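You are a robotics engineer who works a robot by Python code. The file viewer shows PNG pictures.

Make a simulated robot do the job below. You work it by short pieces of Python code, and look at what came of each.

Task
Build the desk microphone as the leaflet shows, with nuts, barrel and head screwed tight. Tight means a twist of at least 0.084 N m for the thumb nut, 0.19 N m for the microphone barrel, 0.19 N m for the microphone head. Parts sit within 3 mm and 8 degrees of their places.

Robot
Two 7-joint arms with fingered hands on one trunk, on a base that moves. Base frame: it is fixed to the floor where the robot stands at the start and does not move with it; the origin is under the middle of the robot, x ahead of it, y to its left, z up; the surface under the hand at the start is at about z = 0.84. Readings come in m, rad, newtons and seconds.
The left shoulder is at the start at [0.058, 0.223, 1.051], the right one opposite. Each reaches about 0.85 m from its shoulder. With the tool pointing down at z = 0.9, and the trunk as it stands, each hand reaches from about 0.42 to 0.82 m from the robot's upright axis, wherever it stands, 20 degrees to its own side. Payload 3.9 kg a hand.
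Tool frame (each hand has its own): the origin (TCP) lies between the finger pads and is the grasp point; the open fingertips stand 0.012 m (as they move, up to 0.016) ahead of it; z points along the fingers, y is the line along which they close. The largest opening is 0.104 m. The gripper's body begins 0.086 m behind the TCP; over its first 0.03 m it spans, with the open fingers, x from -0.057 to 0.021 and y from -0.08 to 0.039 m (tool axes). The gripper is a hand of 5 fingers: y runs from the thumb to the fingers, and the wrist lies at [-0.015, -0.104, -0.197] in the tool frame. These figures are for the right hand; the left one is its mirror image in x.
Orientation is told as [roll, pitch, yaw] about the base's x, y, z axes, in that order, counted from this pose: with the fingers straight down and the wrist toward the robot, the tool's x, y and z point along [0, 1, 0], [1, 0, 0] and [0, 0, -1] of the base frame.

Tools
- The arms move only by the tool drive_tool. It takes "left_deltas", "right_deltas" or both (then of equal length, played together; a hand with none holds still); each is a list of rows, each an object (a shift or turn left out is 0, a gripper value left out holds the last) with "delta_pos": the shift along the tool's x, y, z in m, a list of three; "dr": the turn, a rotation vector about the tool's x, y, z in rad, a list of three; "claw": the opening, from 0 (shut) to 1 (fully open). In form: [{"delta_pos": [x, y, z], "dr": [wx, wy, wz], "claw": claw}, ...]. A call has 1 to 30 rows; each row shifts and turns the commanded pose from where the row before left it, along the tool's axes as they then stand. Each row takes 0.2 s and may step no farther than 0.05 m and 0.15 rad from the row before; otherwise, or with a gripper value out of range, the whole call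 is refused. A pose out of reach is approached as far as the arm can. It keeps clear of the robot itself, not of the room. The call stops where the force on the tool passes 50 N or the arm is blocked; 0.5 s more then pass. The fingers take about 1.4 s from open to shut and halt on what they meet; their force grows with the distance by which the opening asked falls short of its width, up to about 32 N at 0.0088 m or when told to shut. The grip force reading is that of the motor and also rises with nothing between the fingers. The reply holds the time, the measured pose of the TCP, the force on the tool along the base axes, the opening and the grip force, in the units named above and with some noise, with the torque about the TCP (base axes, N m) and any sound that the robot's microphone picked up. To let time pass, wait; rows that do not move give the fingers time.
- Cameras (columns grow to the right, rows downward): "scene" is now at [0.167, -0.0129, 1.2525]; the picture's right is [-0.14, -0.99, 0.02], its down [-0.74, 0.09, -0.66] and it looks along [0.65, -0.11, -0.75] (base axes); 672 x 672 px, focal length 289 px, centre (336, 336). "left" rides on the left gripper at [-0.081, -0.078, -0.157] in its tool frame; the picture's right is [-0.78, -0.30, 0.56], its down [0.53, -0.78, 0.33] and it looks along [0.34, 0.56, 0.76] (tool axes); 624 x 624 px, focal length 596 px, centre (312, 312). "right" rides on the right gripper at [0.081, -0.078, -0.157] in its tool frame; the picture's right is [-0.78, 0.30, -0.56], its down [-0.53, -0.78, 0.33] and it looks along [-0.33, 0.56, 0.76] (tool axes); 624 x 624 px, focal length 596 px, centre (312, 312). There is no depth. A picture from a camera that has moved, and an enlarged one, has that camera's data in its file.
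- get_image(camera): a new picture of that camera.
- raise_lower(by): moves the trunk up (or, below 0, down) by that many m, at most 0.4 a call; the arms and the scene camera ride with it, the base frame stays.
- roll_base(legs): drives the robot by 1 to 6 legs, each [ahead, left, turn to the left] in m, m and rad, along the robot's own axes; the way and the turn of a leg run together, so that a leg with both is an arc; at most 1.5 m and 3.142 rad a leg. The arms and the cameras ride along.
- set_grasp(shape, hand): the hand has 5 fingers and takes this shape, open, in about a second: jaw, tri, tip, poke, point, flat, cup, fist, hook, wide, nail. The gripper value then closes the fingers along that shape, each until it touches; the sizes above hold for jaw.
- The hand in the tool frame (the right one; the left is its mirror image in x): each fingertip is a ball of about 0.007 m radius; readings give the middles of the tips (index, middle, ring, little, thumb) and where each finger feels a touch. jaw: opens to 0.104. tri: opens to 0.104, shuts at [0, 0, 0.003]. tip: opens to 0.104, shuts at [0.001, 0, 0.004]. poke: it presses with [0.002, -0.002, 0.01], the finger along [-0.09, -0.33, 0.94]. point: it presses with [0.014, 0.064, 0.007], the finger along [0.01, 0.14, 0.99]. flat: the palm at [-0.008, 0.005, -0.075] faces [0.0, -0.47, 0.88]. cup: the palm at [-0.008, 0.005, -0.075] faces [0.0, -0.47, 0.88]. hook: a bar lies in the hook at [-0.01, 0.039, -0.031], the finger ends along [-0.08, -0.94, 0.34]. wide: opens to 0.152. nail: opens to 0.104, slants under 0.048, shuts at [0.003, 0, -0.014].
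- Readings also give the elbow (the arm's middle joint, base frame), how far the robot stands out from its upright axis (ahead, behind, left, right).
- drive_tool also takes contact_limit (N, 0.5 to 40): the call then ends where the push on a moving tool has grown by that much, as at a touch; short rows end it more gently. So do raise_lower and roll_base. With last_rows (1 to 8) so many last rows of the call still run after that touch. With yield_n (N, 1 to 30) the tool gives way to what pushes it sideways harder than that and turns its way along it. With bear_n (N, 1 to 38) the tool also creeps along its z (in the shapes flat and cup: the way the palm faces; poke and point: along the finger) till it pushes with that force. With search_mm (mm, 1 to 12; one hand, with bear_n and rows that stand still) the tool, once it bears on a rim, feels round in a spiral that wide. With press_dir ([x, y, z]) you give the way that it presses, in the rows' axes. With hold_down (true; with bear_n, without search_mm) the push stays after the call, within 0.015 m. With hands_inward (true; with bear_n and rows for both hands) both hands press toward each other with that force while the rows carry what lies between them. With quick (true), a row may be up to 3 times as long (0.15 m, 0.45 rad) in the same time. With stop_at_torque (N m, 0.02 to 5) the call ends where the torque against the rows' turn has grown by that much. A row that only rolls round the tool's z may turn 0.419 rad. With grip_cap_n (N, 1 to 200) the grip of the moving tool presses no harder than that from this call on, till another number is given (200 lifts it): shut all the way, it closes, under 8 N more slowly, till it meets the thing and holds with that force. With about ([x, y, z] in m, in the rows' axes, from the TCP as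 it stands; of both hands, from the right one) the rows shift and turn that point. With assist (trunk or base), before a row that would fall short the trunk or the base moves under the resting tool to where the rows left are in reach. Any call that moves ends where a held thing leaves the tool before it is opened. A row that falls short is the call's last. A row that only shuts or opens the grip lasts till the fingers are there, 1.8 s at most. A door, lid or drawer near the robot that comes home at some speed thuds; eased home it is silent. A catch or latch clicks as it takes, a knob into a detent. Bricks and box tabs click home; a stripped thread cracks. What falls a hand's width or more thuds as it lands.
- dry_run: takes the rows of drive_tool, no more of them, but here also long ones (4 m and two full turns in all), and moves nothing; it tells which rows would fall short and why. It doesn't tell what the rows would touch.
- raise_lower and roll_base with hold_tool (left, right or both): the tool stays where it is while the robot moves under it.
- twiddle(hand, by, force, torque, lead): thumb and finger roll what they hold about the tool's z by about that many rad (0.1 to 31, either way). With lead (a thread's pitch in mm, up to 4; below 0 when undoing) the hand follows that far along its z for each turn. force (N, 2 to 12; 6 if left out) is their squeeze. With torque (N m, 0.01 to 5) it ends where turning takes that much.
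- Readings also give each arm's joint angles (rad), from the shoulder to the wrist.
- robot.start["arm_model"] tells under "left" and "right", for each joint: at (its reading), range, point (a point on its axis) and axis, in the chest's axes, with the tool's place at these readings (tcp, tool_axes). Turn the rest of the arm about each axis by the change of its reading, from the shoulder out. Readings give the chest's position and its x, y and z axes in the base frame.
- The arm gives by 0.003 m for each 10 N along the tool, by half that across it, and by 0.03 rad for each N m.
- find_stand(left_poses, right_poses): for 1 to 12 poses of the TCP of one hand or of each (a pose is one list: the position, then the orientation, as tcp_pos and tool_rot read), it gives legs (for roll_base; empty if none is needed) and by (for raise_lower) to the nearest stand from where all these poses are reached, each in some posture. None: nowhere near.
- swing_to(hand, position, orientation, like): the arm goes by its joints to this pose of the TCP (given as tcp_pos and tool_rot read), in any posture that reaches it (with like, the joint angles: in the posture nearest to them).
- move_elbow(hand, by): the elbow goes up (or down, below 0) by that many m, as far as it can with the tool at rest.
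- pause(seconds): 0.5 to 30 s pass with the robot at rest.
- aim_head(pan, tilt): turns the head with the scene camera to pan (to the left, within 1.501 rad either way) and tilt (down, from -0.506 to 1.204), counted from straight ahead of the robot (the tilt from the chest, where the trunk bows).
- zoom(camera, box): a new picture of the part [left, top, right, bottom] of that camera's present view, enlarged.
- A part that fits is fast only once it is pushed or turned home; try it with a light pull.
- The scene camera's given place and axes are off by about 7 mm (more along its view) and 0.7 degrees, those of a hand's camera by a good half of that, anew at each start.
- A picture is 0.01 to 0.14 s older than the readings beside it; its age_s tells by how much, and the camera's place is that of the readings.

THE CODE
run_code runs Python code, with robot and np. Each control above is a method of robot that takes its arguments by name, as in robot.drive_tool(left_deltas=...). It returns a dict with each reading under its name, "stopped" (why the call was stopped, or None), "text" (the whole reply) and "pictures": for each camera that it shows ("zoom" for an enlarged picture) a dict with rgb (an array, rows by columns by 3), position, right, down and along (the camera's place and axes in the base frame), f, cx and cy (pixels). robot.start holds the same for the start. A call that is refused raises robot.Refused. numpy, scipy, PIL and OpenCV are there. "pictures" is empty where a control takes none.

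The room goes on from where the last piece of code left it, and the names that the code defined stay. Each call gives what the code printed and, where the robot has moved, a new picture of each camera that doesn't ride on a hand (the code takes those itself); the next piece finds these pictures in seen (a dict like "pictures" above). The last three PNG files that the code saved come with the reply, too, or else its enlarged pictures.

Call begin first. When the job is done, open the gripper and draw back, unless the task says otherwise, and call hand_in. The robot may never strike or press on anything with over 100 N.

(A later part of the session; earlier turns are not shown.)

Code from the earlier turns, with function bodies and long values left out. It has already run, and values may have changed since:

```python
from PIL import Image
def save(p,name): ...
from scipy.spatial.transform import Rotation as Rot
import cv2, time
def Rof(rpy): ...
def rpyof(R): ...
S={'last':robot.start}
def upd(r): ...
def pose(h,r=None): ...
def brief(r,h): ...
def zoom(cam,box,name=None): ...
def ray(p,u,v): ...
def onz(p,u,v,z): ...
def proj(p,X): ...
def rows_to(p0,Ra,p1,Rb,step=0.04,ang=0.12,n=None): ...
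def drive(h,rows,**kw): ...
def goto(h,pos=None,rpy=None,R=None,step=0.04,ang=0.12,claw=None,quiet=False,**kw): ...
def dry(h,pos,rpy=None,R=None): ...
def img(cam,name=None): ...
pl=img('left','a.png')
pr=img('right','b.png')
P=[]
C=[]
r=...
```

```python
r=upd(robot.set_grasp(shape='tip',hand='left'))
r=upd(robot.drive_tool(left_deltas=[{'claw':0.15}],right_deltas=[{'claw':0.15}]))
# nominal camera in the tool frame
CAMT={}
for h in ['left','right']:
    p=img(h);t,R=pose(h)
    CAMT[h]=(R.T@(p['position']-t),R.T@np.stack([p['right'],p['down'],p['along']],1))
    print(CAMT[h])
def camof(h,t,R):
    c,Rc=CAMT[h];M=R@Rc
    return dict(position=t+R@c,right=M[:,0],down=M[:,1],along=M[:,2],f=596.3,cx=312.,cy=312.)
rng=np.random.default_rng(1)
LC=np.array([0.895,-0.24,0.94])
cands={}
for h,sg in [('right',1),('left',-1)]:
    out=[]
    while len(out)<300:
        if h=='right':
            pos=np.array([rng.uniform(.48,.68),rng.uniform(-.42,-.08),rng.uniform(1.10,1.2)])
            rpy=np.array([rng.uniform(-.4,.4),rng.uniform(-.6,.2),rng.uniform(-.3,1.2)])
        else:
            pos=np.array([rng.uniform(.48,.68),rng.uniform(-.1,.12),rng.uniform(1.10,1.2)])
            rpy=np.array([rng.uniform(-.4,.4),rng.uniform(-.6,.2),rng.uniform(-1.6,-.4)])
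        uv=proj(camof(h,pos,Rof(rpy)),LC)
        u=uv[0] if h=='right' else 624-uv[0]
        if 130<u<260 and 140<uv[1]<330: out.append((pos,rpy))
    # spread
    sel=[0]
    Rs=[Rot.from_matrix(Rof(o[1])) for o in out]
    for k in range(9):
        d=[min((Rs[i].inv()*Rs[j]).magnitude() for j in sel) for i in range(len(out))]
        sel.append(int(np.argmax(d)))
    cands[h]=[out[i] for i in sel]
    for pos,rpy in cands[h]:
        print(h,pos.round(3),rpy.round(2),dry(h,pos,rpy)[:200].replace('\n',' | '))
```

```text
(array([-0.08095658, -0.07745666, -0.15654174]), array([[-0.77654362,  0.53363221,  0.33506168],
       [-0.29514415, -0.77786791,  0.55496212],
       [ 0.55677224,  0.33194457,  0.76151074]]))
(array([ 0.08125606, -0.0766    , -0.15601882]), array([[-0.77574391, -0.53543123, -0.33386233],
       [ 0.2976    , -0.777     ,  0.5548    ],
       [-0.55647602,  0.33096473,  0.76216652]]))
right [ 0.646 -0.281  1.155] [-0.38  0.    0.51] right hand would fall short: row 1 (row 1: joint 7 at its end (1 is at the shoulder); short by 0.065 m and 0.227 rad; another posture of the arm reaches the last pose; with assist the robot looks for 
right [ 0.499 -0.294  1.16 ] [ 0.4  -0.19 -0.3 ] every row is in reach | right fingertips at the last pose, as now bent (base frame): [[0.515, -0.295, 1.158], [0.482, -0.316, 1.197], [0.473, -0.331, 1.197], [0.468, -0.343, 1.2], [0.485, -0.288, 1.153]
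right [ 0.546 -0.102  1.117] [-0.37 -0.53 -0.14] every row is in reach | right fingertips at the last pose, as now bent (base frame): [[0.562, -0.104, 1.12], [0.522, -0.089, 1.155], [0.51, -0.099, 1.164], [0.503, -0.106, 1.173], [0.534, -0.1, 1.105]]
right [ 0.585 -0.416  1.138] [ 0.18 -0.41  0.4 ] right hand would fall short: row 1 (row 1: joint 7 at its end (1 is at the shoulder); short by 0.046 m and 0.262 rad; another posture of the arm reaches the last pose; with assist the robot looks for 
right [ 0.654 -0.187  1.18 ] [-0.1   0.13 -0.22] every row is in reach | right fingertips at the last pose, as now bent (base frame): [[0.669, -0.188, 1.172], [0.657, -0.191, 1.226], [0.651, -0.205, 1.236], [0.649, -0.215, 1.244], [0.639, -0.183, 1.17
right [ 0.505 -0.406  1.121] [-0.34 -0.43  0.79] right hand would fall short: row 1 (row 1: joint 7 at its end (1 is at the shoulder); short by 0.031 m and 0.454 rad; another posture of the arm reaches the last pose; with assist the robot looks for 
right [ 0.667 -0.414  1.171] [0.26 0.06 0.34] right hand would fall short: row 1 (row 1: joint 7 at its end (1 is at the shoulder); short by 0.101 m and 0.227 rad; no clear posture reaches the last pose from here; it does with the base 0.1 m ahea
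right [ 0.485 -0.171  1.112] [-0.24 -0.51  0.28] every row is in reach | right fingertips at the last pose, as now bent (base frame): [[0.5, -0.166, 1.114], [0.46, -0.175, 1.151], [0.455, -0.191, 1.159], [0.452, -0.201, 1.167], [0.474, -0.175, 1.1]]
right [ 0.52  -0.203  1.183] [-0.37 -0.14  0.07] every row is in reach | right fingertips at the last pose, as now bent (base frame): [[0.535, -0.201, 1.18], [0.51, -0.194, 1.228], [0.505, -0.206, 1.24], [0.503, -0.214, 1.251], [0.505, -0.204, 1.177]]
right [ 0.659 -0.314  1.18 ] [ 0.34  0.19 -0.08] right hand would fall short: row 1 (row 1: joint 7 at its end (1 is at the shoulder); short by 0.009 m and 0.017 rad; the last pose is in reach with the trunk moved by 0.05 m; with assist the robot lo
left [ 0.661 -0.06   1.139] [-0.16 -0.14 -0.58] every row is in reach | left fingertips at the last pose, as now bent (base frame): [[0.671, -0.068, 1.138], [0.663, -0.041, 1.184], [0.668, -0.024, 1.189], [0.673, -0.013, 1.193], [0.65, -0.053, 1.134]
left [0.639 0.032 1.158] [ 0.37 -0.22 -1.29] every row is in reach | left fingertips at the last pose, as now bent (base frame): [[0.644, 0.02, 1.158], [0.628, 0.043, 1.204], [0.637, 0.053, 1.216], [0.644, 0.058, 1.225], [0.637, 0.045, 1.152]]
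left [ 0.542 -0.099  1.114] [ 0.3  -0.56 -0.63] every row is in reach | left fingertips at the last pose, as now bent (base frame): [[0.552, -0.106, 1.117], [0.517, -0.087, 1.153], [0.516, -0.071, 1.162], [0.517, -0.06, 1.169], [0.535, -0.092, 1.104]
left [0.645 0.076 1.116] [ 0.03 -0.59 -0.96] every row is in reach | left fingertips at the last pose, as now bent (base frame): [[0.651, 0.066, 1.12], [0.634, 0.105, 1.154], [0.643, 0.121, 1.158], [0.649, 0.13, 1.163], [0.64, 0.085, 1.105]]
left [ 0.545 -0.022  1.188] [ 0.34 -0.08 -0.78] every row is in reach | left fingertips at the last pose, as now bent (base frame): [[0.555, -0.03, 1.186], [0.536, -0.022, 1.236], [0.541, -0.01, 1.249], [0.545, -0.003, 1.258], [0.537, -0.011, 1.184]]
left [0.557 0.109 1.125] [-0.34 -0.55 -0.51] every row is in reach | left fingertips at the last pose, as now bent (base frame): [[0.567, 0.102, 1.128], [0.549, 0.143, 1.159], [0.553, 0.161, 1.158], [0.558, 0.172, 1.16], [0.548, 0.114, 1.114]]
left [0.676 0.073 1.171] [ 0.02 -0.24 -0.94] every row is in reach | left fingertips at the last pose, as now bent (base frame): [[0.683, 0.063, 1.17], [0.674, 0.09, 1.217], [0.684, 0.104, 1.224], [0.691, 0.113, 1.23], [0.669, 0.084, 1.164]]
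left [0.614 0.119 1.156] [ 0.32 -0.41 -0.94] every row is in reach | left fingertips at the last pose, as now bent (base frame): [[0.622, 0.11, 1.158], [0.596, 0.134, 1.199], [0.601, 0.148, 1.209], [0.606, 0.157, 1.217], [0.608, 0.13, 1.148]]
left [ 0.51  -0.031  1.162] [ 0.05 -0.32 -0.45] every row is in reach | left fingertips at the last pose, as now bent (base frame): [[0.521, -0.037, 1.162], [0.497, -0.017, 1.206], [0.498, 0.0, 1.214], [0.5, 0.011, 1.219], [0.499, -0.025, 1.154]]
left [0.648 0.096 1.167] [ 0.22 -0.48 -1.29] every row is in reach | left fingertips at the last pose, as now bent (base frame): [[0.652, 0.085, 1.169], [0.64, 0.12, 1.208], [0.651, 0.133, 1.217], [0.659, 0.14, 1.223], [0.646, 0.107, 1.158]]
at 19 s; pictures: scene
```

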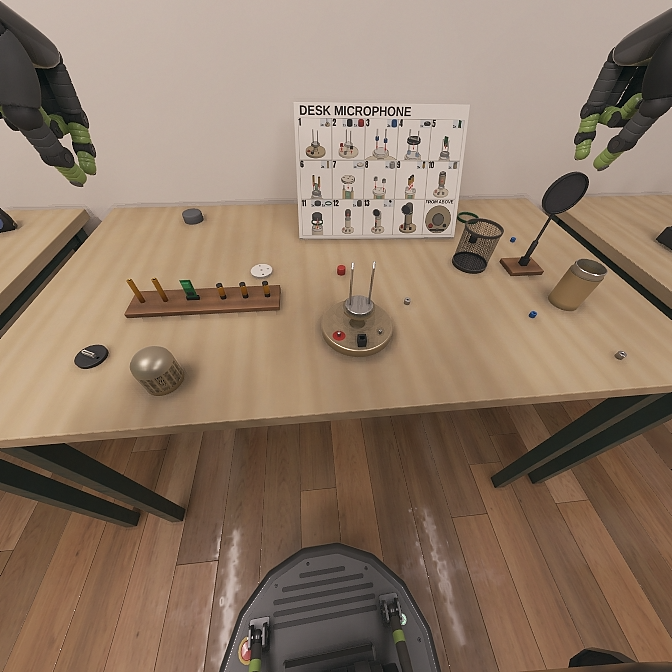

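```python
CAL={'left':[],'right':[],'scene':[]}
def settle(t=0.5):
    return upd(robot.pause(seconds=t))
order=[8,4,2,0,6,1,9,7,3,5]
for i in order:
    pos,rpy=cands['left'][i]
    r=goto('left',pos,rpy)
    if r['stopped']: break
    r=settle(0.8)
    p=img('left');p['tcp']=pose('left');CAL['left'].append(p)
    t,R=pose('left');print((R.T@(p['position']-t)).round(4))
def sheet(ps,name,n=4,s=312):
    rows=int(np.ceil(len(ps)/n));W=Image.new('RGB',(n*s,rows*s))
    for i,p in enumerate(ps):
        W.paste(Image.fromarray(np.asarray(p['rgb']).astype(np.uint8)).resize((s,s),Image.LANCZOS),((i%n)*s,(i//n)*s))
    W.save(name)
sheet(CAL['left'],'a.png')
```

```text
left t 20.5 stop None pos [0.5098, -0.0312, 1.161] rot [0.046, -0.32, -0.442] F [-0.3, -0.6, -1.5] T [0.0, -0.01, -0.05] w 0.0173 gf 0.1
[-0.0813 -0.0772 -0.159 ]
left t 22.4 stop None pos [0.5451, -0.0216, 1.1893] rot [0.345, -0.075, -0.788] F [-0.3, -0.3, -0.3] T [0.03, -0.04, 0.0] w 0.0173 gf 0.0
[-0.0825 -0.0778 -0.157 ]
left t 24.7 stop None pos [0.5421, -0.0997, 1.1145] rot [0.301, -0.553, -0.629] F [-0.1, -0.1, 0.4] T [-0.02, -0.02, 0.03] w 0.0173 gf 0.1
[-0.0829 -0.0788 -0.1579]
left t 27.2 stop None pos [0.6628, -0.0594, 1.1397] rot [-0.167, -0.142, -0.575] F [-0.6, 0.1, -0.7] T [-0.02, -0.01, -0.02] w 0.0173 gf 0.0
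[-0.0819 -0.0796 -0.1572]
left t 29.3 stop None pos [0.6749, 0.0742, 1.1702] rot [0.021, -0.24, -0.947] F [-0.3, -0.1, -0.3] T [-0.01, 0.0, 0.02] w 0.0173 gf 0.1
[-0.0822 -0.0781 -0.1578]
left t 31.5 stop None pos [0.6399, 0.0322, 1.1583] rot [0.368, -0.221, -1.282] F [0.7, -0.5, 0.4] T [0.02, 0.01, 0.0] w 0.0173 gf 0.1
[-0.0826 -0.0771 -0.1582]
left t 33.3 stop None pos [0.648, 0.0958, 1.1671] rot [0.22, -0.49, -1.291] F [0.5, 0.2, 0.3] T [0.0, 0.02, 0.0] w 0.0173 gf 0.0
[-0.0827 -0.0777 -0.1569]
left t 35.4 stop None pos [0.6123, 0.1188, 1.1571] rot [0.316, -0.412, -0.942] F [0.6, -0.3, 0.1] T [0.0, -0.03, 0.01] w 0.0173 gf 0.0
[-0.0813 -0.0782 -0.1547]
left t 37.3 stop None pos [0.646, 0.0764, 1.1143] rot [0.024, -0.59, -0.952] F [-0.1, 0.4, 0.3] T [-0.02, -0.03, 0.03] w 0.0173 gf 0.1
[-0.0815 -0.0777 -0.1574]
left t 39.4 stop None pos [0.5565, 0.1092, 1.1242] rot [-0.344, -0.548, -0.504] F [0.0, 1.3, -1.1] T [0.04, 0.0, 0.01] w 0.0173 gf 0.1
[-0.0819 -0.078  -0.1577]
at 40 s; pictures: scene, a.png
```

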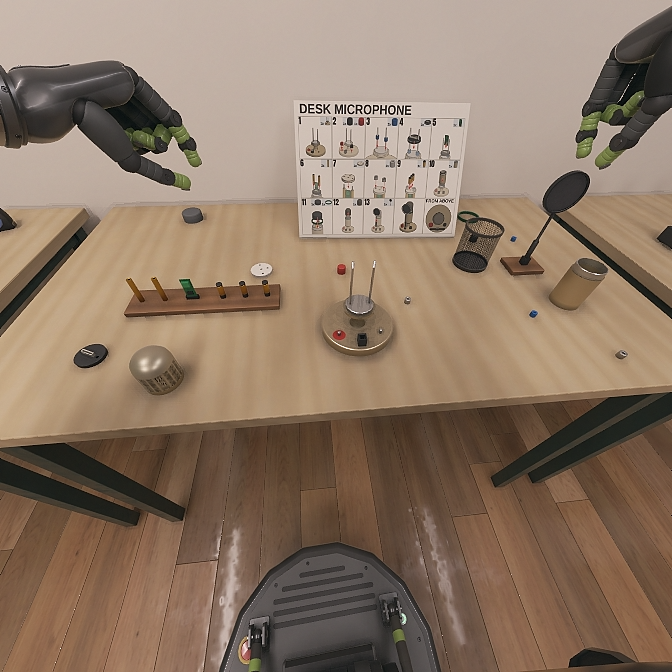

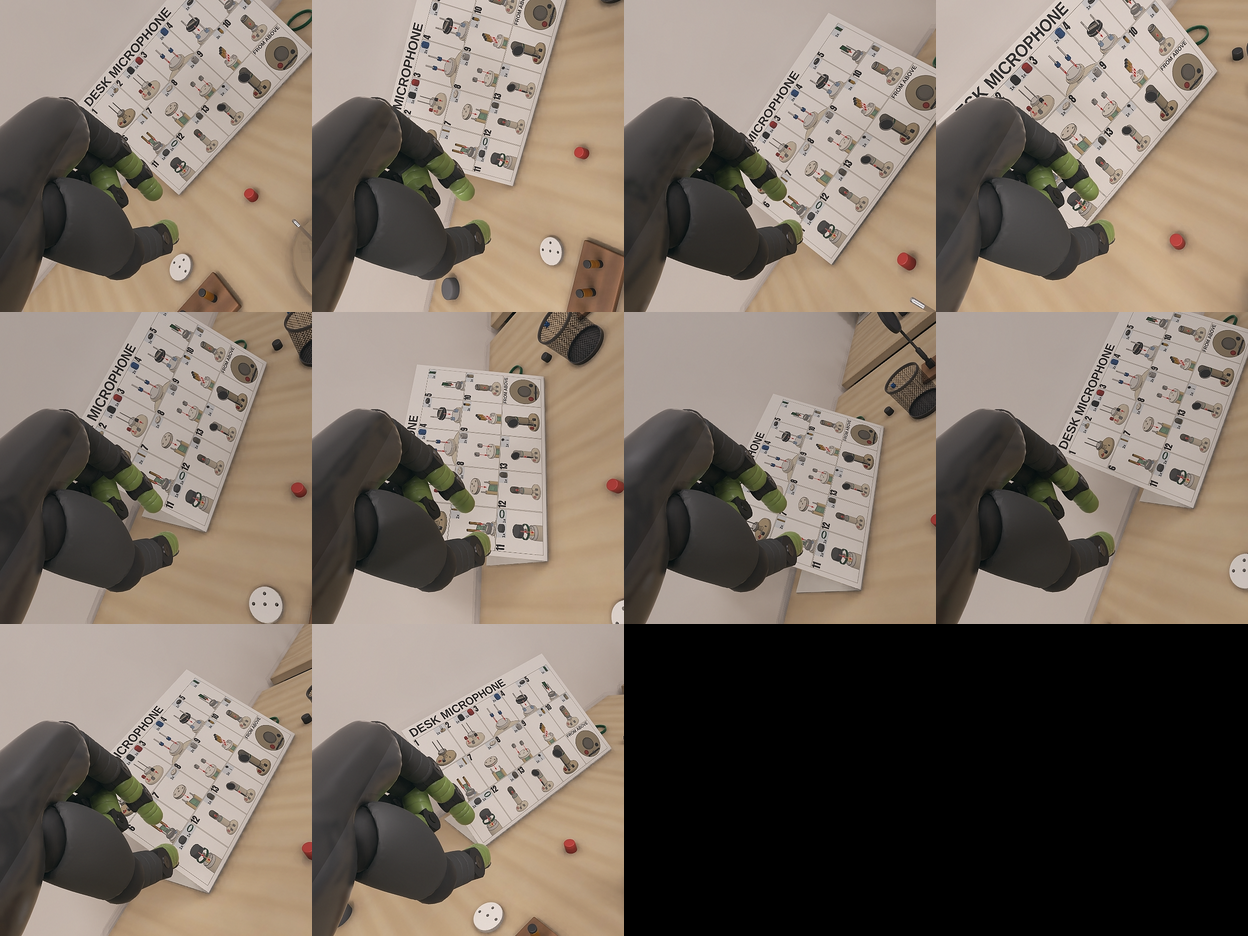

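```python
goto('left',[0.50,0.25,1.15],[0,0,0])
goto('right',[0.48,-0.27,1.22],[0,0,0])
q=S['last']['right_joint angles'];print(q)
like=q[:4]+[q[4]+np.pi,-q[5],q[6]+np.pi]
try:
    r=upd(robot.swing_to(hand='right',position=[0.48,-0.27,1.22],orientation=[0,0,0],like=like));print(r['text'])
except robot.Refused as e: print('refused',e)
```

```text
left t 42.5 stop None pos [0.4998, 0.2496, 1.1502] rot [0.001, 0.003, -0.001] F [-0.4, 0.0, 0.0] T [0.02, -0.02, -0.03] w 0.0173 gf 0.0
right t 43.7 stop None pos [0.4797, -0.269, 1.2211] rot [-0.001, 0.002, 0.0] F [-0.4, -0.5, -1.2] T [0.01, -0.02, 0.01] w 0.0149 gf 0.0
[2.468, 0.829, -1.37, 1.499, -1.531, 1.838, -2.463]
time: 49.9
left_tcp_pos: [0.5006, 0.2514, 1.1515]
left_tool_rot: [0.0, 0.002, -0.003]
left_contact_force: [0.1, -0.4, -0.1]
left_ft_torque: [0.01, 0.0, 0.0]
left_grip_width: 0.0173
left_finger_force: 0.1
left_shape: tip
left_fingertips: [[-0.0011, 0.0141, 0.0036], [0.0095, -0.0022, -0.046], [0.0245, -0.0079, -0.055], [0.0375, -0.0071, -0.0627], [-0.0004, -0.0161, 0.0033]]
left_joint angles: [2.105, 0.831, -1.059, 1.676, 1.408, -1.888, 0.77]
left_elbow: [0.2737, 0.4519, 1.1446]
right_tcp_pos: [0.4799, -0.2686, 1.2208]
right_tool_rot: [-0.002, -0.001, -0.002]
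right_contact_force: [-0.3, -0.2, 0.7]
right_ft_torque: [-0.02, -0.01, -0.01]
right_grip_width: 0.0149
right_finger_force: 0.1
right_shape: tip
right_fingertips: [[0.0009, 0.0157, 0.0044], [-0.0086, -0.0036, -0.0473], [-0.025, -0.0073, -0.0545], [-0.0361, -0.0082, -0.0621], [0.0008, -0.0163, 0.0027]]
right_joint angles: [2.482, 0.833, -1.391, 1.503, 1.616, -1.826, 0.681]
right_elbow: [0.2262, -0.4523, 1.2136]
trunk travel left (down, up): [-0.175, 0.216]
robot x, y, heading: [-0.0042, -0.0019, 0.001]
stands out: [0.542, 0.424, 0.531, 0.524]
chest position: [0.02, -0.0004, 1.0577]
chest axes: [[0.9858, 0.0, -0.1679], [0.0, 1.0, 0.0001], [0.1679, -0.0001, 0.9858]]
head pan, tilt: [-0.138, 0.679]
at 50 s; pictures: scene
```

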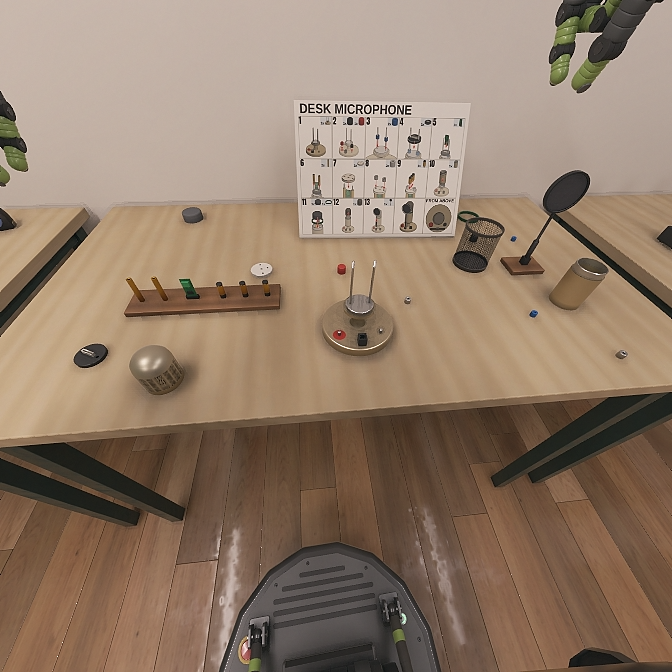

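```python
order=[1,8,7,2,4,0,9,3,5]
for i in order:
    pos,rpy=cands['right'][i]
    d=dry('right',pos,rpy)
    if not d.startswith('every'):
        print(i,d[:150]);continue
    r=goto('right',pos,rpy)
    if r['stopped']: break
    r=settle(0.8)
    p=img('right');p['tcp']=pose('right');CAL['right'].append(p)
    t,R=pose('right');print((R.T@(p['position']-t)).round(4))
goto('right',[0.50,-0.36,1.16],[0,0,0])
for pan,tilt in [(-0.138,0.679),(0.3,0.8),(-0.8,0.8),(-0.7,0.2),(0.2,0.2),(-0.25,0.4),(-0.25,1.0),(-0.25,0.7)]:
    robot.aim_head(pan=pan,tilt=tilt);settle(0.5)
    p=img('scene')
    c=proj(p,LC)
    b=[c[0]-130,c[1]-130,c[0]+130,c[1]+130]
    b=np.clip(b,0,672)
    z=zoom('scene',b);CAL['scene'].append(z)
sheet(CAL['right'],'a.png');sheet(CAL['scene'],'b.png')
```

```text
right t 51.3 stop None pos [0.499, -0.2958, 1.1592] rot [0.394, -0.184, -0.293] F [0.4, -0.2, -0.3] T [0.01, 0.0, 0.01] w 0.0149 gf 0.0
[ 0.0803 -0.0773 -0.1567]
right t 54.6 stop None pos [0.5195, -0.2033, 1.1838] rot [-0.368, -0.141, 0.069] F [-0.3, 0.6, -0.3] T [-0.01, -0.01, -0.04] w 0.0149 gf 0.1
[ 0.0825 -0.0784 -0.1558]
right t 56.6 stop None pos [0.4852, -0.171, 1.1122] rot [-0.24, -0.507, 0.283] F [0.1, -0.3, 0.3] T [-0.02, -0.01, -0.01] w 0.0149 gf 0.1
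[ 0.0805 -0.0793 -0.1581]
right t 58.9 stop None pos [0.5476, -0.1007, 1.1164] rot [-0.368, -0.522, -0.146] F [-0.7, -0.5, 0.6] T [0.03, 0.0, 0.02] w 0.0149 gf 0.1
[ 0.0811 -0.0787 -0.1568]
right t 61.7 stop None pos [0.6544, -0.1874, 1.1816] rot [-0.099, 0.128, -0.214] F [0.0, -1.0, 0.0] T [-0.01, -0.01, -0.01] w 0.0149 gf 0.1
[ 0.082  -0.0783 -0.1557]
right t 64.4 stop None pos [0.6452, -0.2831, 1.1525] rot [-0.381, 0.006, 0.506] F [0.1, -0.6, 0.1] T [-0.01, 0.03, 0.03] w 0.0149 gf 0.0
[ 0.0814 -0.079  -0.1582]
9 right hand would fall short: row 1 (row 1: the arm is stretched; short by 0.007 m and 0.14 rad; the last pose is in reach with the trunk moved by 0.05
right t 67.6 stop None pos [0.5855, -0.4148, 1.1381] rot [0.183, -0.412, 0.406] F [-0.5, 0.4, 0.7] T [0.0, 0.0, 0.01] w 0.0149 gf 0.1
[ 0.0814 -0.0798 -0.1573]
right t 69.9 stop None pos [0.5057, -0.407, 1.1193] rot [-0.345, -0.428, 0.786] F [-0.7, 0.6, -0.2] T [0.0, -0.01, -0.02] w 0.0149 gf 0.0
[ 0.0807 -0.08   -0.1584]
right t 73.4 stop None pos [0.4983, -0.3607, 1.1624] rot [0.005, -0.001, 0.004] F [-0.1, 0.4, 0.1] T [0.0, 0.0, 0.01] w 0.0149 gf 0.0
at 88 s; pictures: scene, a.png, b.png
```

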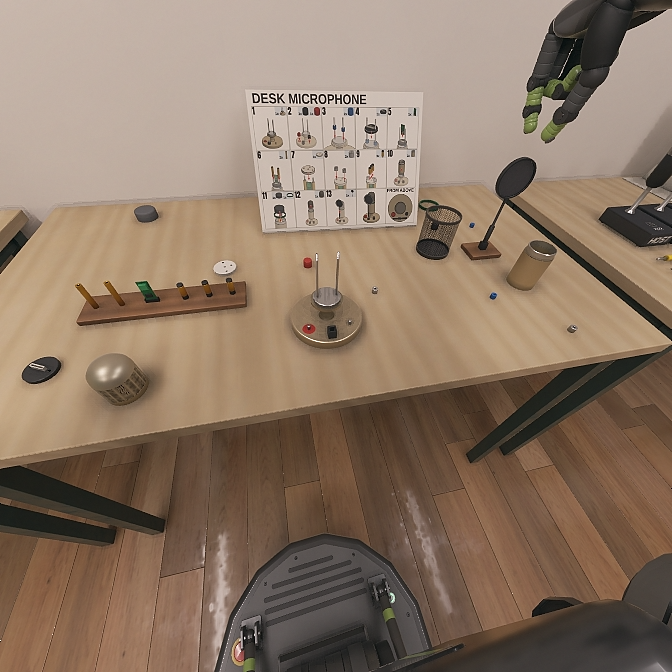

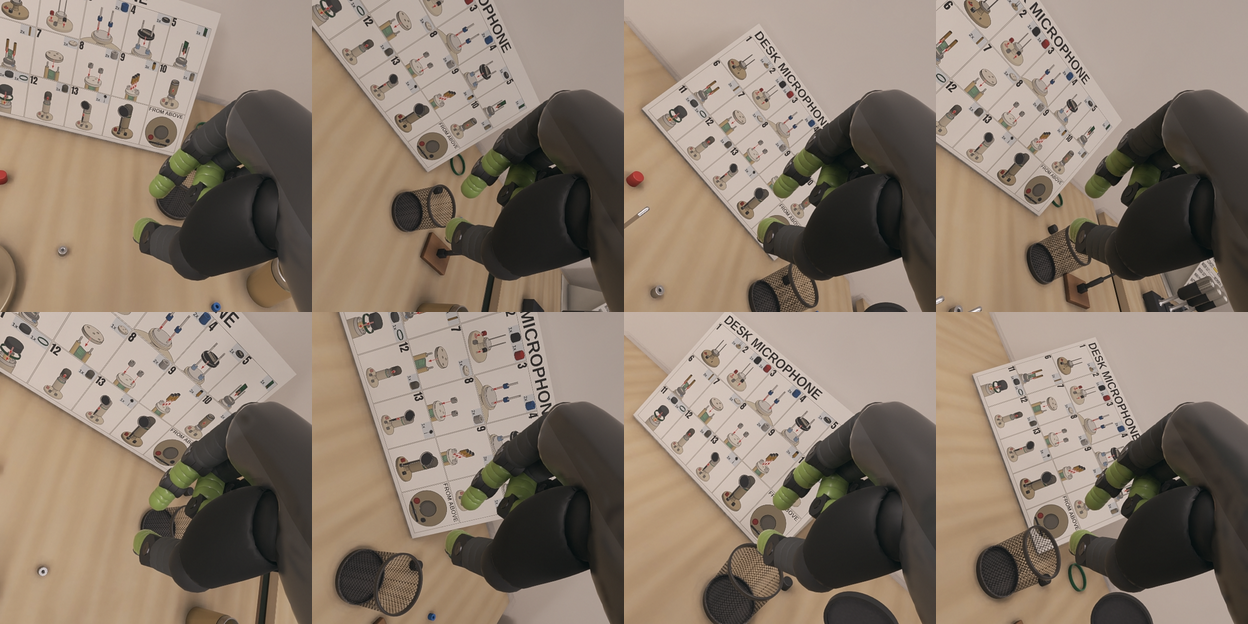

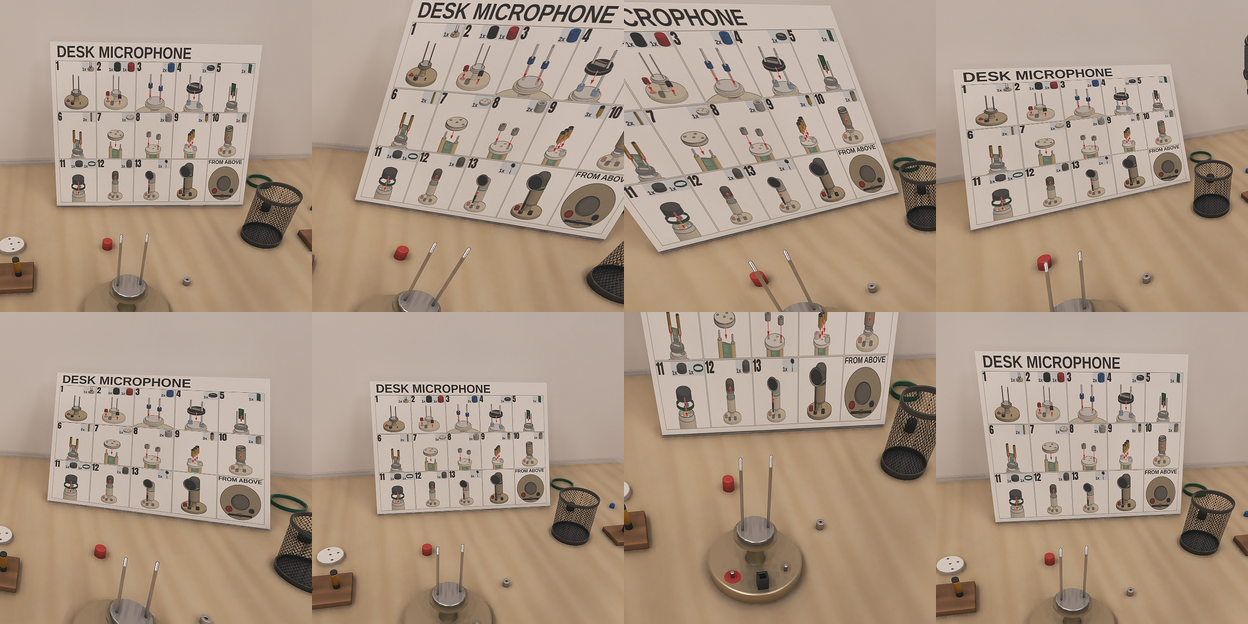

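```python
from scipy.optimize import least_squares
def gray(p): return cv2.cvtColor(np.asarray(p['rgb']).astype(np.uint8),cv2.COLOR_RGB2GRAY)
ref=zoom('scene',[240,75,430,245]);save(ref,'a.png')
gr=gray(ref)
# leaflet polygon in ref
sc=ref['f']/seen['scene']['f'];p0=seen['scene']
poly=np.array([[250,94],[420,96],[414,222],[264,229]],float)
poly=(poly-336)*sc+[ref['cx'],ref['cy']]
mask=np.zeros(gr.shape,np.uint8);cv2.fillPoly(mask,[poly.astype(np.int32)],255)
sift=cv2.SIFT_create(4000,contrastThreshold=0.02)
k0,d0=sift.detectAndCompute(gr,mask)
pts=cv2.goodFeaturesToTrack(gr,400,0.03,12,mask=mask).astype(np.float32)
def nrm(g):
    g=g.astype(np.float32);m=cv2.GaussianBlur(g,(0,0),12);d=cv2.GaussianBlur(g,(0,0),1.0)/m
    return np.clip(d*170,0,255).astype(np.uint8)
def match(p):
    g=gray(p);k,d=sift.detectAndCompute(g,None)
    m=cv2.BFMatcher().knnMatch(d0,d,k=2);m=[a for a,b in m if a.distance<0.8*b.distance]
    A=np.float32([k0[a.queryIdx].pt for a in m]);B=np.float32([k[a.trainIdx].pt for a in m])
    H,inl=cv2.findHomography(A,B,cv2.RANSAC,2.0)
    for it in range(2):
        w=cv2.warpPerspective(g,H,gr.shape[::-1],flags=cv2.INTER_CUBIC|cv2.WARP_INVERSE_MAP)
        q,st,err=cv2.calcOpticalFlowPyrLK(nrm(gr),nrm(np.maximum(w,1)),pts,None,winSize=(25,25),maxLevel=1)
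        ok=(st[:,0]==1)&(err[:,0]<12)&(np.linalg.norm(q-pts,axis=2)[:,0]<3)
        B=cv2.perspectiveTransform(q[ok],H)[:,0];A=pts[ok][:,0]
        ins=(B.min(1)>15)&(B.max(1)<g.shape[0]-15);A=A[ins];B=B[ins]
        H,inl2=cv2.findHomography(A,B,cv2.RANSAC,0.6)
    i=inl2[:,0]>0
    e=np.linalg.norm(cv2.perspectiveTransform(A[i][:,None],H)[:,0]-B[i],axis=1)
    return A[i]+.5,B[i]+.5,int(inl.sum()),e.mean()
OBS=[]
for c in CAL:
    for p in CAL[c]:
        try:
            A,B,n,e=match(p);print(c,n,len(A),round(e,3))
            if len(A)>40: OBS.append((c,p,A,B))
        except Exception as ex: print(c,'fail',ex)
def corr(p,x):
    M=np.stack([p['right'],p['down'],p['along']],1)
    U,_,Vt=np.linalg.svd(M);M=U@Vt
    q=dict(p);q['position']=np.array(p['position'])+M@x[:3]
    M2=M@Rot.from_rotvec(x[3:6]).as_matrix()
    q['right'],q['down'],q['along']=M2.T
    return q
def rays(p,U):
    U=np.atleast_2d(U)
    return p['along']+np.outer((U[:,0]-p['cx'])/p['f'],p['right'])+np.outer((U[:,1]-p['cy'])/p['f'],p['down'])
idx={'left':0,'right':6,'scene':12}
def res(x,split=False):
    rf=corr(ref,x[12:18]);n=x[18:21];out=[]
    for c,p,A,B in OBS:
        D=rays(rf,A);s=(1-n@rf['position'])/(D@n);X=rf['position']+D*s[:,None]
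        out.append((proj(corr(p,x[idx[c]:idx[c]+6]),X)-B)*596/p['f'])
    if split: return out
    return np.concatenate([o.ravel()/np.sqrt(len(o)) for o in out]+[x[:18]*10])
x0=np.zeros(21);x0[18:21]=[1.3,-0.1,-0.2]
sol=least_squares(res,x0,x_scale=0.01)
print(sol.x.round(4))
for (c,p,A,B),o in zip(OBS,res(sol.x,True)): print(c,o.mean(0).round(2),o.std(0).round(2))
```

```text
left 266 327 0.058
left 233 272 0.064
left 212 296 0.054
left 220 245 0.086
left 269 308 0.067
left 166 237 0.086
left 147 251 0.075
left 288 337 0.055
left 222 292 0.064
left 275 337 0.06
right 215 243 0.139
right 221 232 0.131
right 214 264 0.125
right 247 273 0.141
right 150 201 0.187
right 165 213 0.17
right 309 302 0.131
right 246 278 0.128
scene 371 354 0.069
scene 178 290 0.077
scene 168 287 0.085
scene 200 354 0.068
scene 242 352 0.067
scene 299 354 0.081
scene 125 144 0.087
scene 407 354 0.065
[ 1.7000e-03 -1.5000e-03 -3.0000e-03 -6.5000e-03  1.2000e-03  1.6000e-03
 -2.0000e-03 -3.0000e-04  3.3000e-03 -1.5300e-02  1.0000e-04 -2.7000e-03
 -8.0000e-04  7.0000e-04 -4.0000e-03 -9.4000e-03 -3.0000e-04  2.0000e-03
  2.6380e+00 -2.4210e-01 -1.5389e+00]
left [0.63 0.27] [0.08 0.1 ]
left [-0.34  0.01] [0.17 0.17]
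left [-0.72 -0.42] [0.28 0.29]
left [0.6  0.01] [0.12 0.15]
left [-0.53  0.76] [0.11 0.17]
left [0.32 0.29] [0.23 0.09]
left [-0.45  0.97] [0.2  0.09]
left [-0.17 -1.71] [0.28 0.24]
left [ 0.76 -0.65] [0.16 0.14]
left [-0.17  0.53] [0.15 0.1 ]
right [-0.4   1.04] [0.11 0.2 ]
right [1.34 0.34] [0.2  0.16]
right [-0.67  0.03] [0.22 0.24]
right [-1.4   0.46] [0.2  0.31]
right [0.27 0.04] [0.21 0.22]
right [-0.38 -0.38] [0.18 0.21]
right [ 1.28 -1.37] [0.24 0.21]
right [-0.06 -0.18] [0.18 0.1 ]
scene [ 0.02 -0.12] [0.05 0.05]
scene [ 0.19 -0.18] [0.11 0.09]
scene [-0.22 -0.2 ] [0.13 0.11]
scene [ 0.06 -0.34] [0.07 0.09]
scene [-0.19 -0.21] [0.09 0.08]
scene [-0.01 -0.13] [0.05 0.06]
scene [0.06 0.01] [0.07 0.07]
scene [ 0.02 -0.04] [0.04 0.05]
at 88 s; pictures: a.png
```

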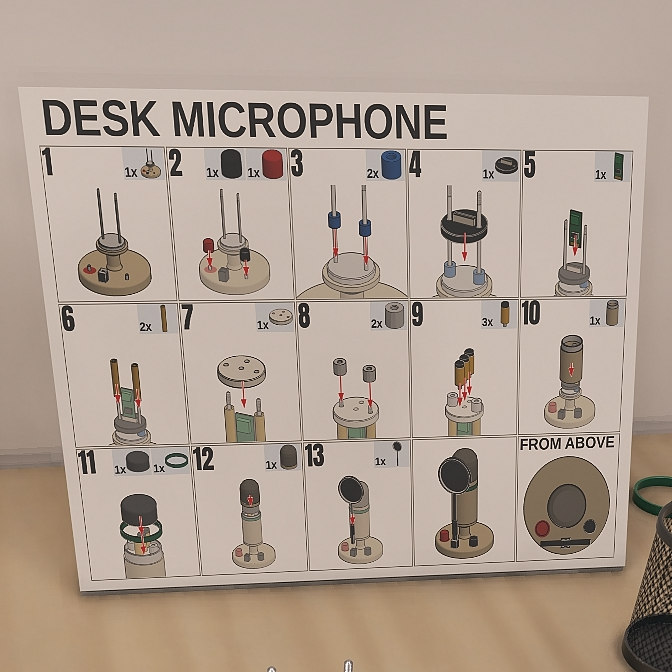

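```python
XC=sol.x.copy()
OBS0=list(OBS)
for wt in [0,0.3,0.5,1.0]:
    OBS=[]
    for c,p,A,B in OBS0:
        q=dict(p)
        if c!='scene':
            t,R=p['tcp'];cc=np.array([0.081 if c=='right' else -0.081,-0.078,-0.157])
            q['position']=(1-wt)*np.array(p['position'])+wt*(t+R@cc)
        OBS.append((c,q,A,B))
    s2=least_squares(res,XC,x_scale=0.01)
    print(wt,s2.cost,s2.x.round(4))
OBS=OBS0
for c in ['left','right']:
    cs=[];Rs=[]
    for p in CAL[c]:
        t,R=p['tcp'];M=np.stack([p['right'],p['down'],p['along']],1)
        cs.append(R.T@(p['position']-t));Rs.append(R.T@M)
    Rm=Rot.from_matrix(Rs).mean()
    print(np.mean(cs,0),np.std(cs,0));print(Rm.as_matrix().round(4));print((Rm.inv()*Rot.from_matrix(Rs)).as_rotvec().round(4))
    CAMT[c]=(np.mean(cs,0),Rm.as_matrix())
```

```text
0 9.787604578503917 [ 1.7000e-03 -1.5000e-03 -3.0000e-03 -6.5000e-03  1.2000e-03  1.6000e-03
 -2.0000e-03 -3.0000e-04  3.3000e-03 -1.5300e-02  1.0000e-04 -2.7000e-03
 -8.0000e-04  7.0000e-04 -4.0000e-03 -9.4000e-03 -3.0000e-04  2.0000e-03
  2.6380e+00 -2.4210e-01 -1.5389e+00]
0.3 7.113225262869837 [ 2.5000e-03 -9.0000e-04 -3.0000e-03 -4.9000e-03  1.0000e-04  1.6000e-03
 -2.5000e-03 -4.0000e-04  2.9000e-03 -1.5500e-02  1.2000e-03 -2.8000e-03
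 -8.0000e-04  6.0000e-04 -4.1000e-03 -9.2000e-03 -3.0000e-04  2.0000e-03
  2.6322e+00 -2.4100e-01 -1.5327e+00]
0.5 6.1967665353907915 [ 3.0000e-03 -6.0000e-04 -3.0000e-03 -3.9000e-03 -6.0000e-04  1.6000e-03
 -2.8000e-03 -4.0000e-04  2.7000e-03 -1.5700e-02  1.8000e-03 -2.9000e-03
 -8.0000e-04  6.0000e-04 -4.1000e-03 -9.1000e-03 -2.0000e-04  2.0000e-03
  2.6285e+00 -2.4020e-01 -1.5286e+00]
1.0 6.951722424601623 [ 4.2000e-03  3.0000e-04 -2.9000e-03 -1.4000e-03 -2.4000e-03  1.5000e-03
 -3.6000e-03 -5.0000e-04  2.1000e-03 -1.6000e-02  3.5000e-03 -3.1000e-03
 -7.0000e-04  5.0000e-04 -4.3000e-03 -8.8000e-03 -1.0000e-04  2.0000e-03
  2.6195e+00 -2.3830e-01 -1.5188e+00]
[-0.08208358 -0.0780005  -0.15737942] [0.00055617 0.00069195 0.00106808]
[[-0.7764  0.5344  0.3342]
 [-0.2959 -0.7771  0.5555]
 [ 0.5565  0.3324  0.7614]]
[[ 0.0004  0.0022  0.0016]
 [ 0.0008 -0.0017  0.0005]
 [-0.0018 -0.0018  0.0006]
 [ 0.0017 -0.0003  0.0002]
 [-0.0004  0.0012 -0.0003]
 [-0.0001 -0.0003 -0.0007]
 [ 0.0023  0.0002  0.0003]
 [-0.0025 -0.0016 -0.0005]
 [-0.0008  0.0006 -0.0007]
 [ 0.0005  0.0014 -0.0009]]
[ 0.08123129 -0.07884149 -0.15710004] [0.00068432 0.00083016 0.00097506]
[[-0.7759 -0.535  -0.3343]
 [ 0.2959 -0.7766  0.5562]
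 [-0.5572  0.3326  0.7609]]
[[ 0.0006 -0.0021  0.0002]
 [ 0.0007  0.0008 -0.0001]
 [ 0.0013 -0.0031  0.0011]
 [ 0.0006  0.0027  0.0014]
 [-0.0022  0.0013 -0.0014]
 [-0.0002 -0.0004 -0.0006]
 [-0.0025  0.0014 -0.001 ]
 [ 0.0016 -0.0004  0.0005]]
at 88 s; pictures: none, as the robot has not moved
```

```python
WT=0.55
def blend(c,p,tcp):
    q=dict(p)
    if c!='scene':
        t,R=tcp;cc=np.array([0.081 if c=='right' else -0.081,-0.078,-0.157])
        q['position']=(1-WT)*np.array(p['position'])+WT*(t+R@cc)
        M=np.stack([p['right'],p['down'],p['along']],1)
        M2=Rot.from_matrix([M,R@CAMT[c][1]]).mean([1-WR,WR]).as_matrix()
        q['right'],q['down'],q['along']=M2.T
    return q
best=None
for WR in [0,0.25,0.5,0.75,1]:
    OBS=[(c,blend(c,p,p.get('tcp')),A,B) for c,p,A,B in OBS0]
    s2=least_squares(res,XC,x_scale=0.01);print(WR,s2.cost,s2.x[:18].round(4))
    if best is None or s2.cost<best[0]: best=(s2.cost,WR,s2.x.copy())
WR=best[1];XC=best[2]
def fix(c,p):
    tcp=None if c=='scene' else pose(c)
    q=corr(blend(c,p,tcp),XC[idx[c]:idx[c]+6]);q['cam']=c;q['tcp']=tcp;q['raw']={k:v for k,v in p.items() if k!='rgb'}
    return q
def full(c,name=None):
    return fix(c,img(c,name))
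def snap(c,X,half=0.04,name=None,minpx=0):
    p=full(c);uv=proj(p,X);d=(np.asarray(X)-p['position'])@p['along']
    N=p['rgb'].shape[0]
    hp=min(max(half*p['f']/d,minpx,12),N/2)
    u=np.clip(uv[0],hp,N-hp);v=np.clip(uv[1],hp,N-hp)
    x0,y0,w=int(round(u-hp)),int(round(v-hp)),int(round(2*hp))
    z=zoom(c,[x0,y0,min(N,x0+w),min(N,y0+w)],name)
    return fix(c,z)
def tri(obs):
    A=np.zeros((3,3));b=np.zeros(3)
    for p,u,v in obs:
        o,d=ray(p,u,v);M=np.eye(3)-np.outer(d,d);A+=M;b+=M@o
    X=np.linalg.solve(A,b)
    e=[np.linalg.norm(np.cross(X-ray(p,u,v)[0],ray(p,u,v)[1])) for p,u,v in obs]
    return X,np.round(np.array(e)*1000,2)
print(dry('right',[0.56,-0.22,1.06],[0,0,0.9]))
goto('right',[0.55,-0.24,1.06],[0,0,0.9])
settle()
full('right','a.png')
```

```text
0 6.076229403171019 [ 0.0031 -0.0005 -0.0029 -0.0037 -0.0008  0.0016 -0.0029 -0.0005  0.0026
 -0.0157  0.002  -0.0029 -0.0008  0.0006 -0.0042 -0.0091 -0.0002  0.002 ]
0.25 4.919571088517054 [ 0.0031 -0.0006 -0.0028 -0.004  -0.0006  0.002  -0.0024  0.0003  0.0031
 -0.0145  0.0011 -0.003  -0.0008  0.0005 -0.0041 -0.0093 -0.0003  0.002 ]
0.5 5.53287545308934 [ 0.0031 -0.0007 -0.0026 -0.0043 -0.0005  0.0024 -0.002   0.001   0.0036
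 -0.0133  0.0001 -0.003  -0.0007  0.0005 -0.004  -0.0095 -0.0003  0.0021]
0.75 7.919807144929431 [ 0.0031 -0.0009 -0.0025 -0.0046 -0.0004  0.0028 -0.0015  0.0018  0.0041
 -0.0121 -0.0009 -0.0031 -0.0007  0.0005 -0.004  -0.0097 -0.0003  0.0021]
1 12.08386998872597 [ 0.003  -0.001  -0.0023 -0.0049 -0.0002  0.0032 -0.0011  0.0025  0.0046
 -0.0109 -0.0018 -0.0032 -0.0007  0.0005 -0.0039 -0.0099 -0.0004  0.0022]
every row is in reach
right fingertips at the last pose, as now bent (base frame): [[0.569, -0.208, 1.055], [0.565, -0.228, 1.106], [0.576, -0.241, 1.114], [0.584, -0.248, 1.121], [0.55, -0.232, 1.056]]
right t 91.1 stop None pos [0.5514, -0.2405, 1.0584] rot [0.003, 0.001, 0.901] F [0.4, 0.8, 0.3] T [-0.03, -0.03, 0.0] w 0.0149 gf 0.1
at 92 s; pictures: scene, a.png
```

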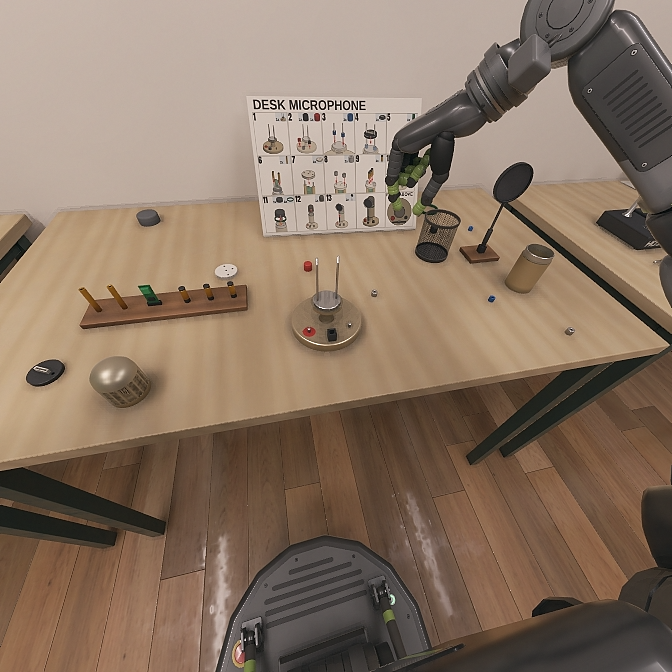

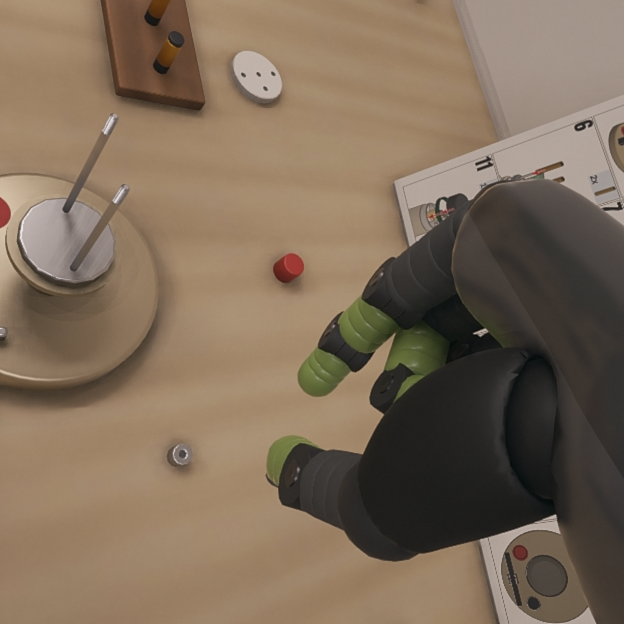

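```python
print(dry('right',[0.55,-0.24,1.02],[0,0,1.45])[:200])
print(dry('left',[0.55,0.03,1.02],[0,0,-1.45])[:200])
goto('right',[0.55,-0.24,1.02],[0,0,1.45])
goto('left',[0.55,0.03,1.02],[0,0,-1.45])
settle()
SC=np.array([0.53,-0.11,0.91])
vr=snap('right',SC,0.085,'a.png');vl=snap('left',SC,0.085,'b.png');vs=snap('scene',SC,0.085,'c.png')
```

```text
every row is in reach
right fingertips at the last pose, as now bent (base frame): [[0.55, -0.224, 1.017], [0.557, -0.243, 1.068], [0.573, -0.249, 1.076], [0.584, -0.251, 1.083], [0.547, -0.255, 1.018
every row is in reach
left fingertips at the last pose, as now bent (base frame): [[0.551, 0.015, 1.016], [0.559, 0.033, 1.067], [0.574, 0.039, 1.075], [0.586, 0.041, 1.082], [0.548, 0.045, 1.017]]
right t 93.1 stop None pos [0.5484, -0.2396, 1.0221] rot [-0.005, 0.004, 1.45] F [0.0, 0.6, -0.2] T [0.02, 0.04, 0.0] w 0.0149 gf 0.1
left t 96.3 stop None pos [0.5493, 0.0281, 1.0203] rot [0.003, -0.001, -1.45] F [-0.3, -0.6, -0.2] T [-0.01, 0.01, 0.03] w 0.0173 gf 0.2
at 97 s; pictures: scene, a.png, b.png, c.png
```

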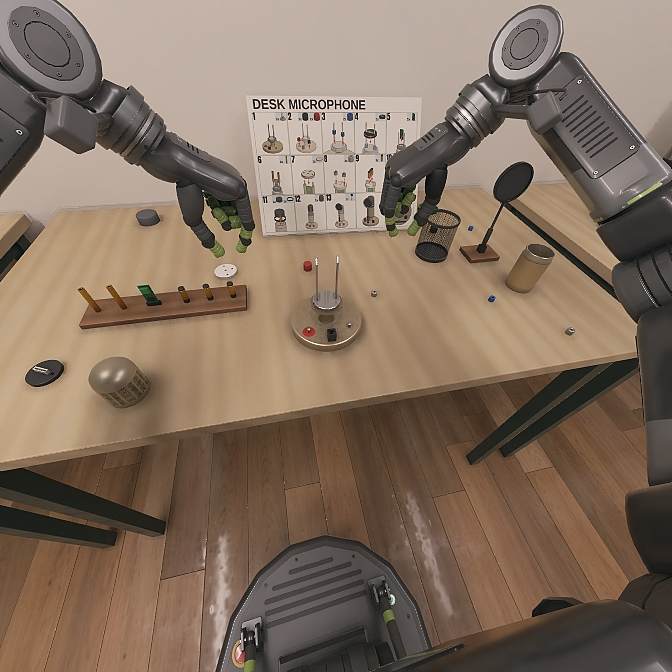

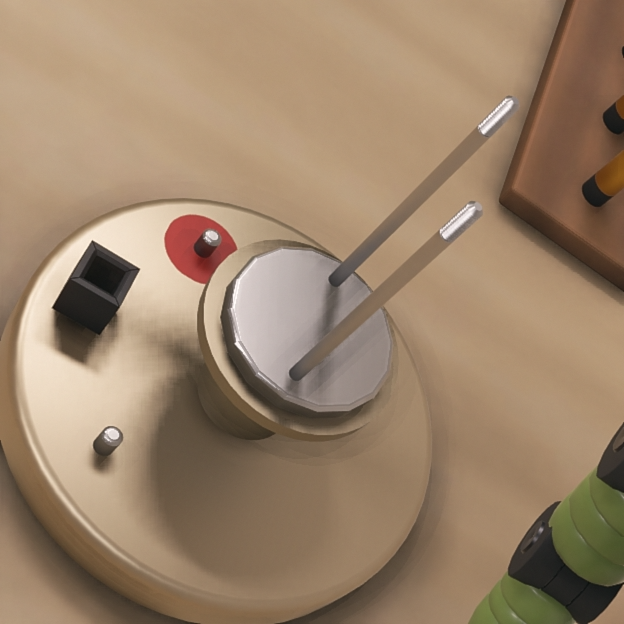

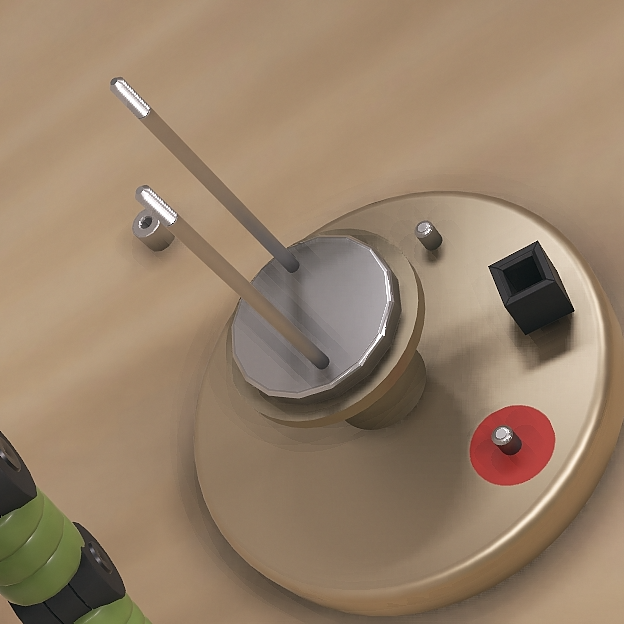

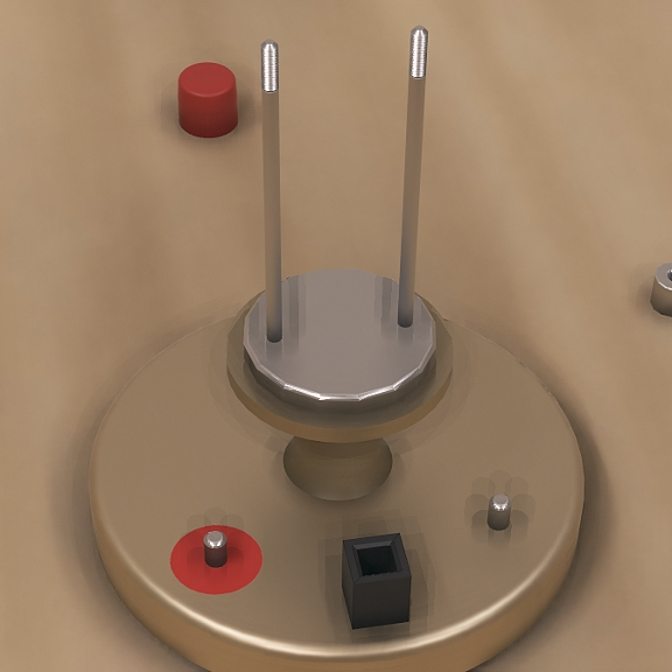

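```python
np.set_printoptions(precision=4,suppress=True,linewidth=150)
F={}
for n,(a,b,c) in dict(
 rodL_tip=((512,100),(141,190),(269.5,42)),
 rodR_tip=((478,205),(116,81),(420,28)),
 rodL_foot=((335,281),(322,362),(274.5,338)),
 rodR_foot=((296,374),(292.5,266),(405,322)),
 pinL_top=((211.5,238),(502,435),(215,538)),
 pinR_top=((113,434),(423,228),(500,501)),
 red_c=((202,249),(512.5,445.5),(216,559)),
 sock_fl=((93,241),(552,279),(346,579)),
 sock_fr=((69,279),(537,241),(407,574)),
 sock_bl=((139,270),(505,305),(343,540)),
 sock_br=((117,309),(489,267),(401,533)),
 ).items():
    X,e=tri([(vr,*a),(vl,*b),(vs,*c)]);F[n]=X;print(n,X,e)
print(tri([(vr,101,333),(vl,0,0)]))
print(np.linalg.norm(F['rodL_tip']-F['rodR_tip']),np.linalg.norm(F['rodL_foot']-F['rodR_foot']))
```

```text
rodL_tip [ 0.5325 -0.0954  0.9962] [0.26 0.49 0.27]
rodR_tip [ 0.5312 -0.1292  0.9965] [0.68 0.75 0.27]
rodL_foot [ 0.5331 -0.0955  0.9078] [0.56 0.47 0.14]
rodR_foot [ 0.5317 -0.1294  0.908 ] [0.41 0.44 0.1 ]
pinL_top [ 0.5041 -0.0733  0.8677] [0.32 0.76 0.51]
pinR_top [ 0.5007 -0.149   0.8685] [0.28 0.47 0.24]
red_c [ 0.5038 -0.0731  0.8599] [0.42 0.79 0.46]
sock_fl [ 0.4739 -0.1023  0.8786] [0.87 0.8  1.29]
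sock_fr [ 0.4729 -0.1169  0.8779] [0.53 0.52 0.75]
sock_bl [ 0.4878 -0.1035  0.8777] [0.4  0.66 0.35]
sock_br [ 0.4873 -0.1182  0.8772] [0.12 0.66 0.6 ]
(array([ 0.5144, -0.1835,  0.9917]), array([40.15, 40.15]))
0.03385795182407726 0.033946184875524074
at 97 s; pictures: none, as the robot has not moved
```

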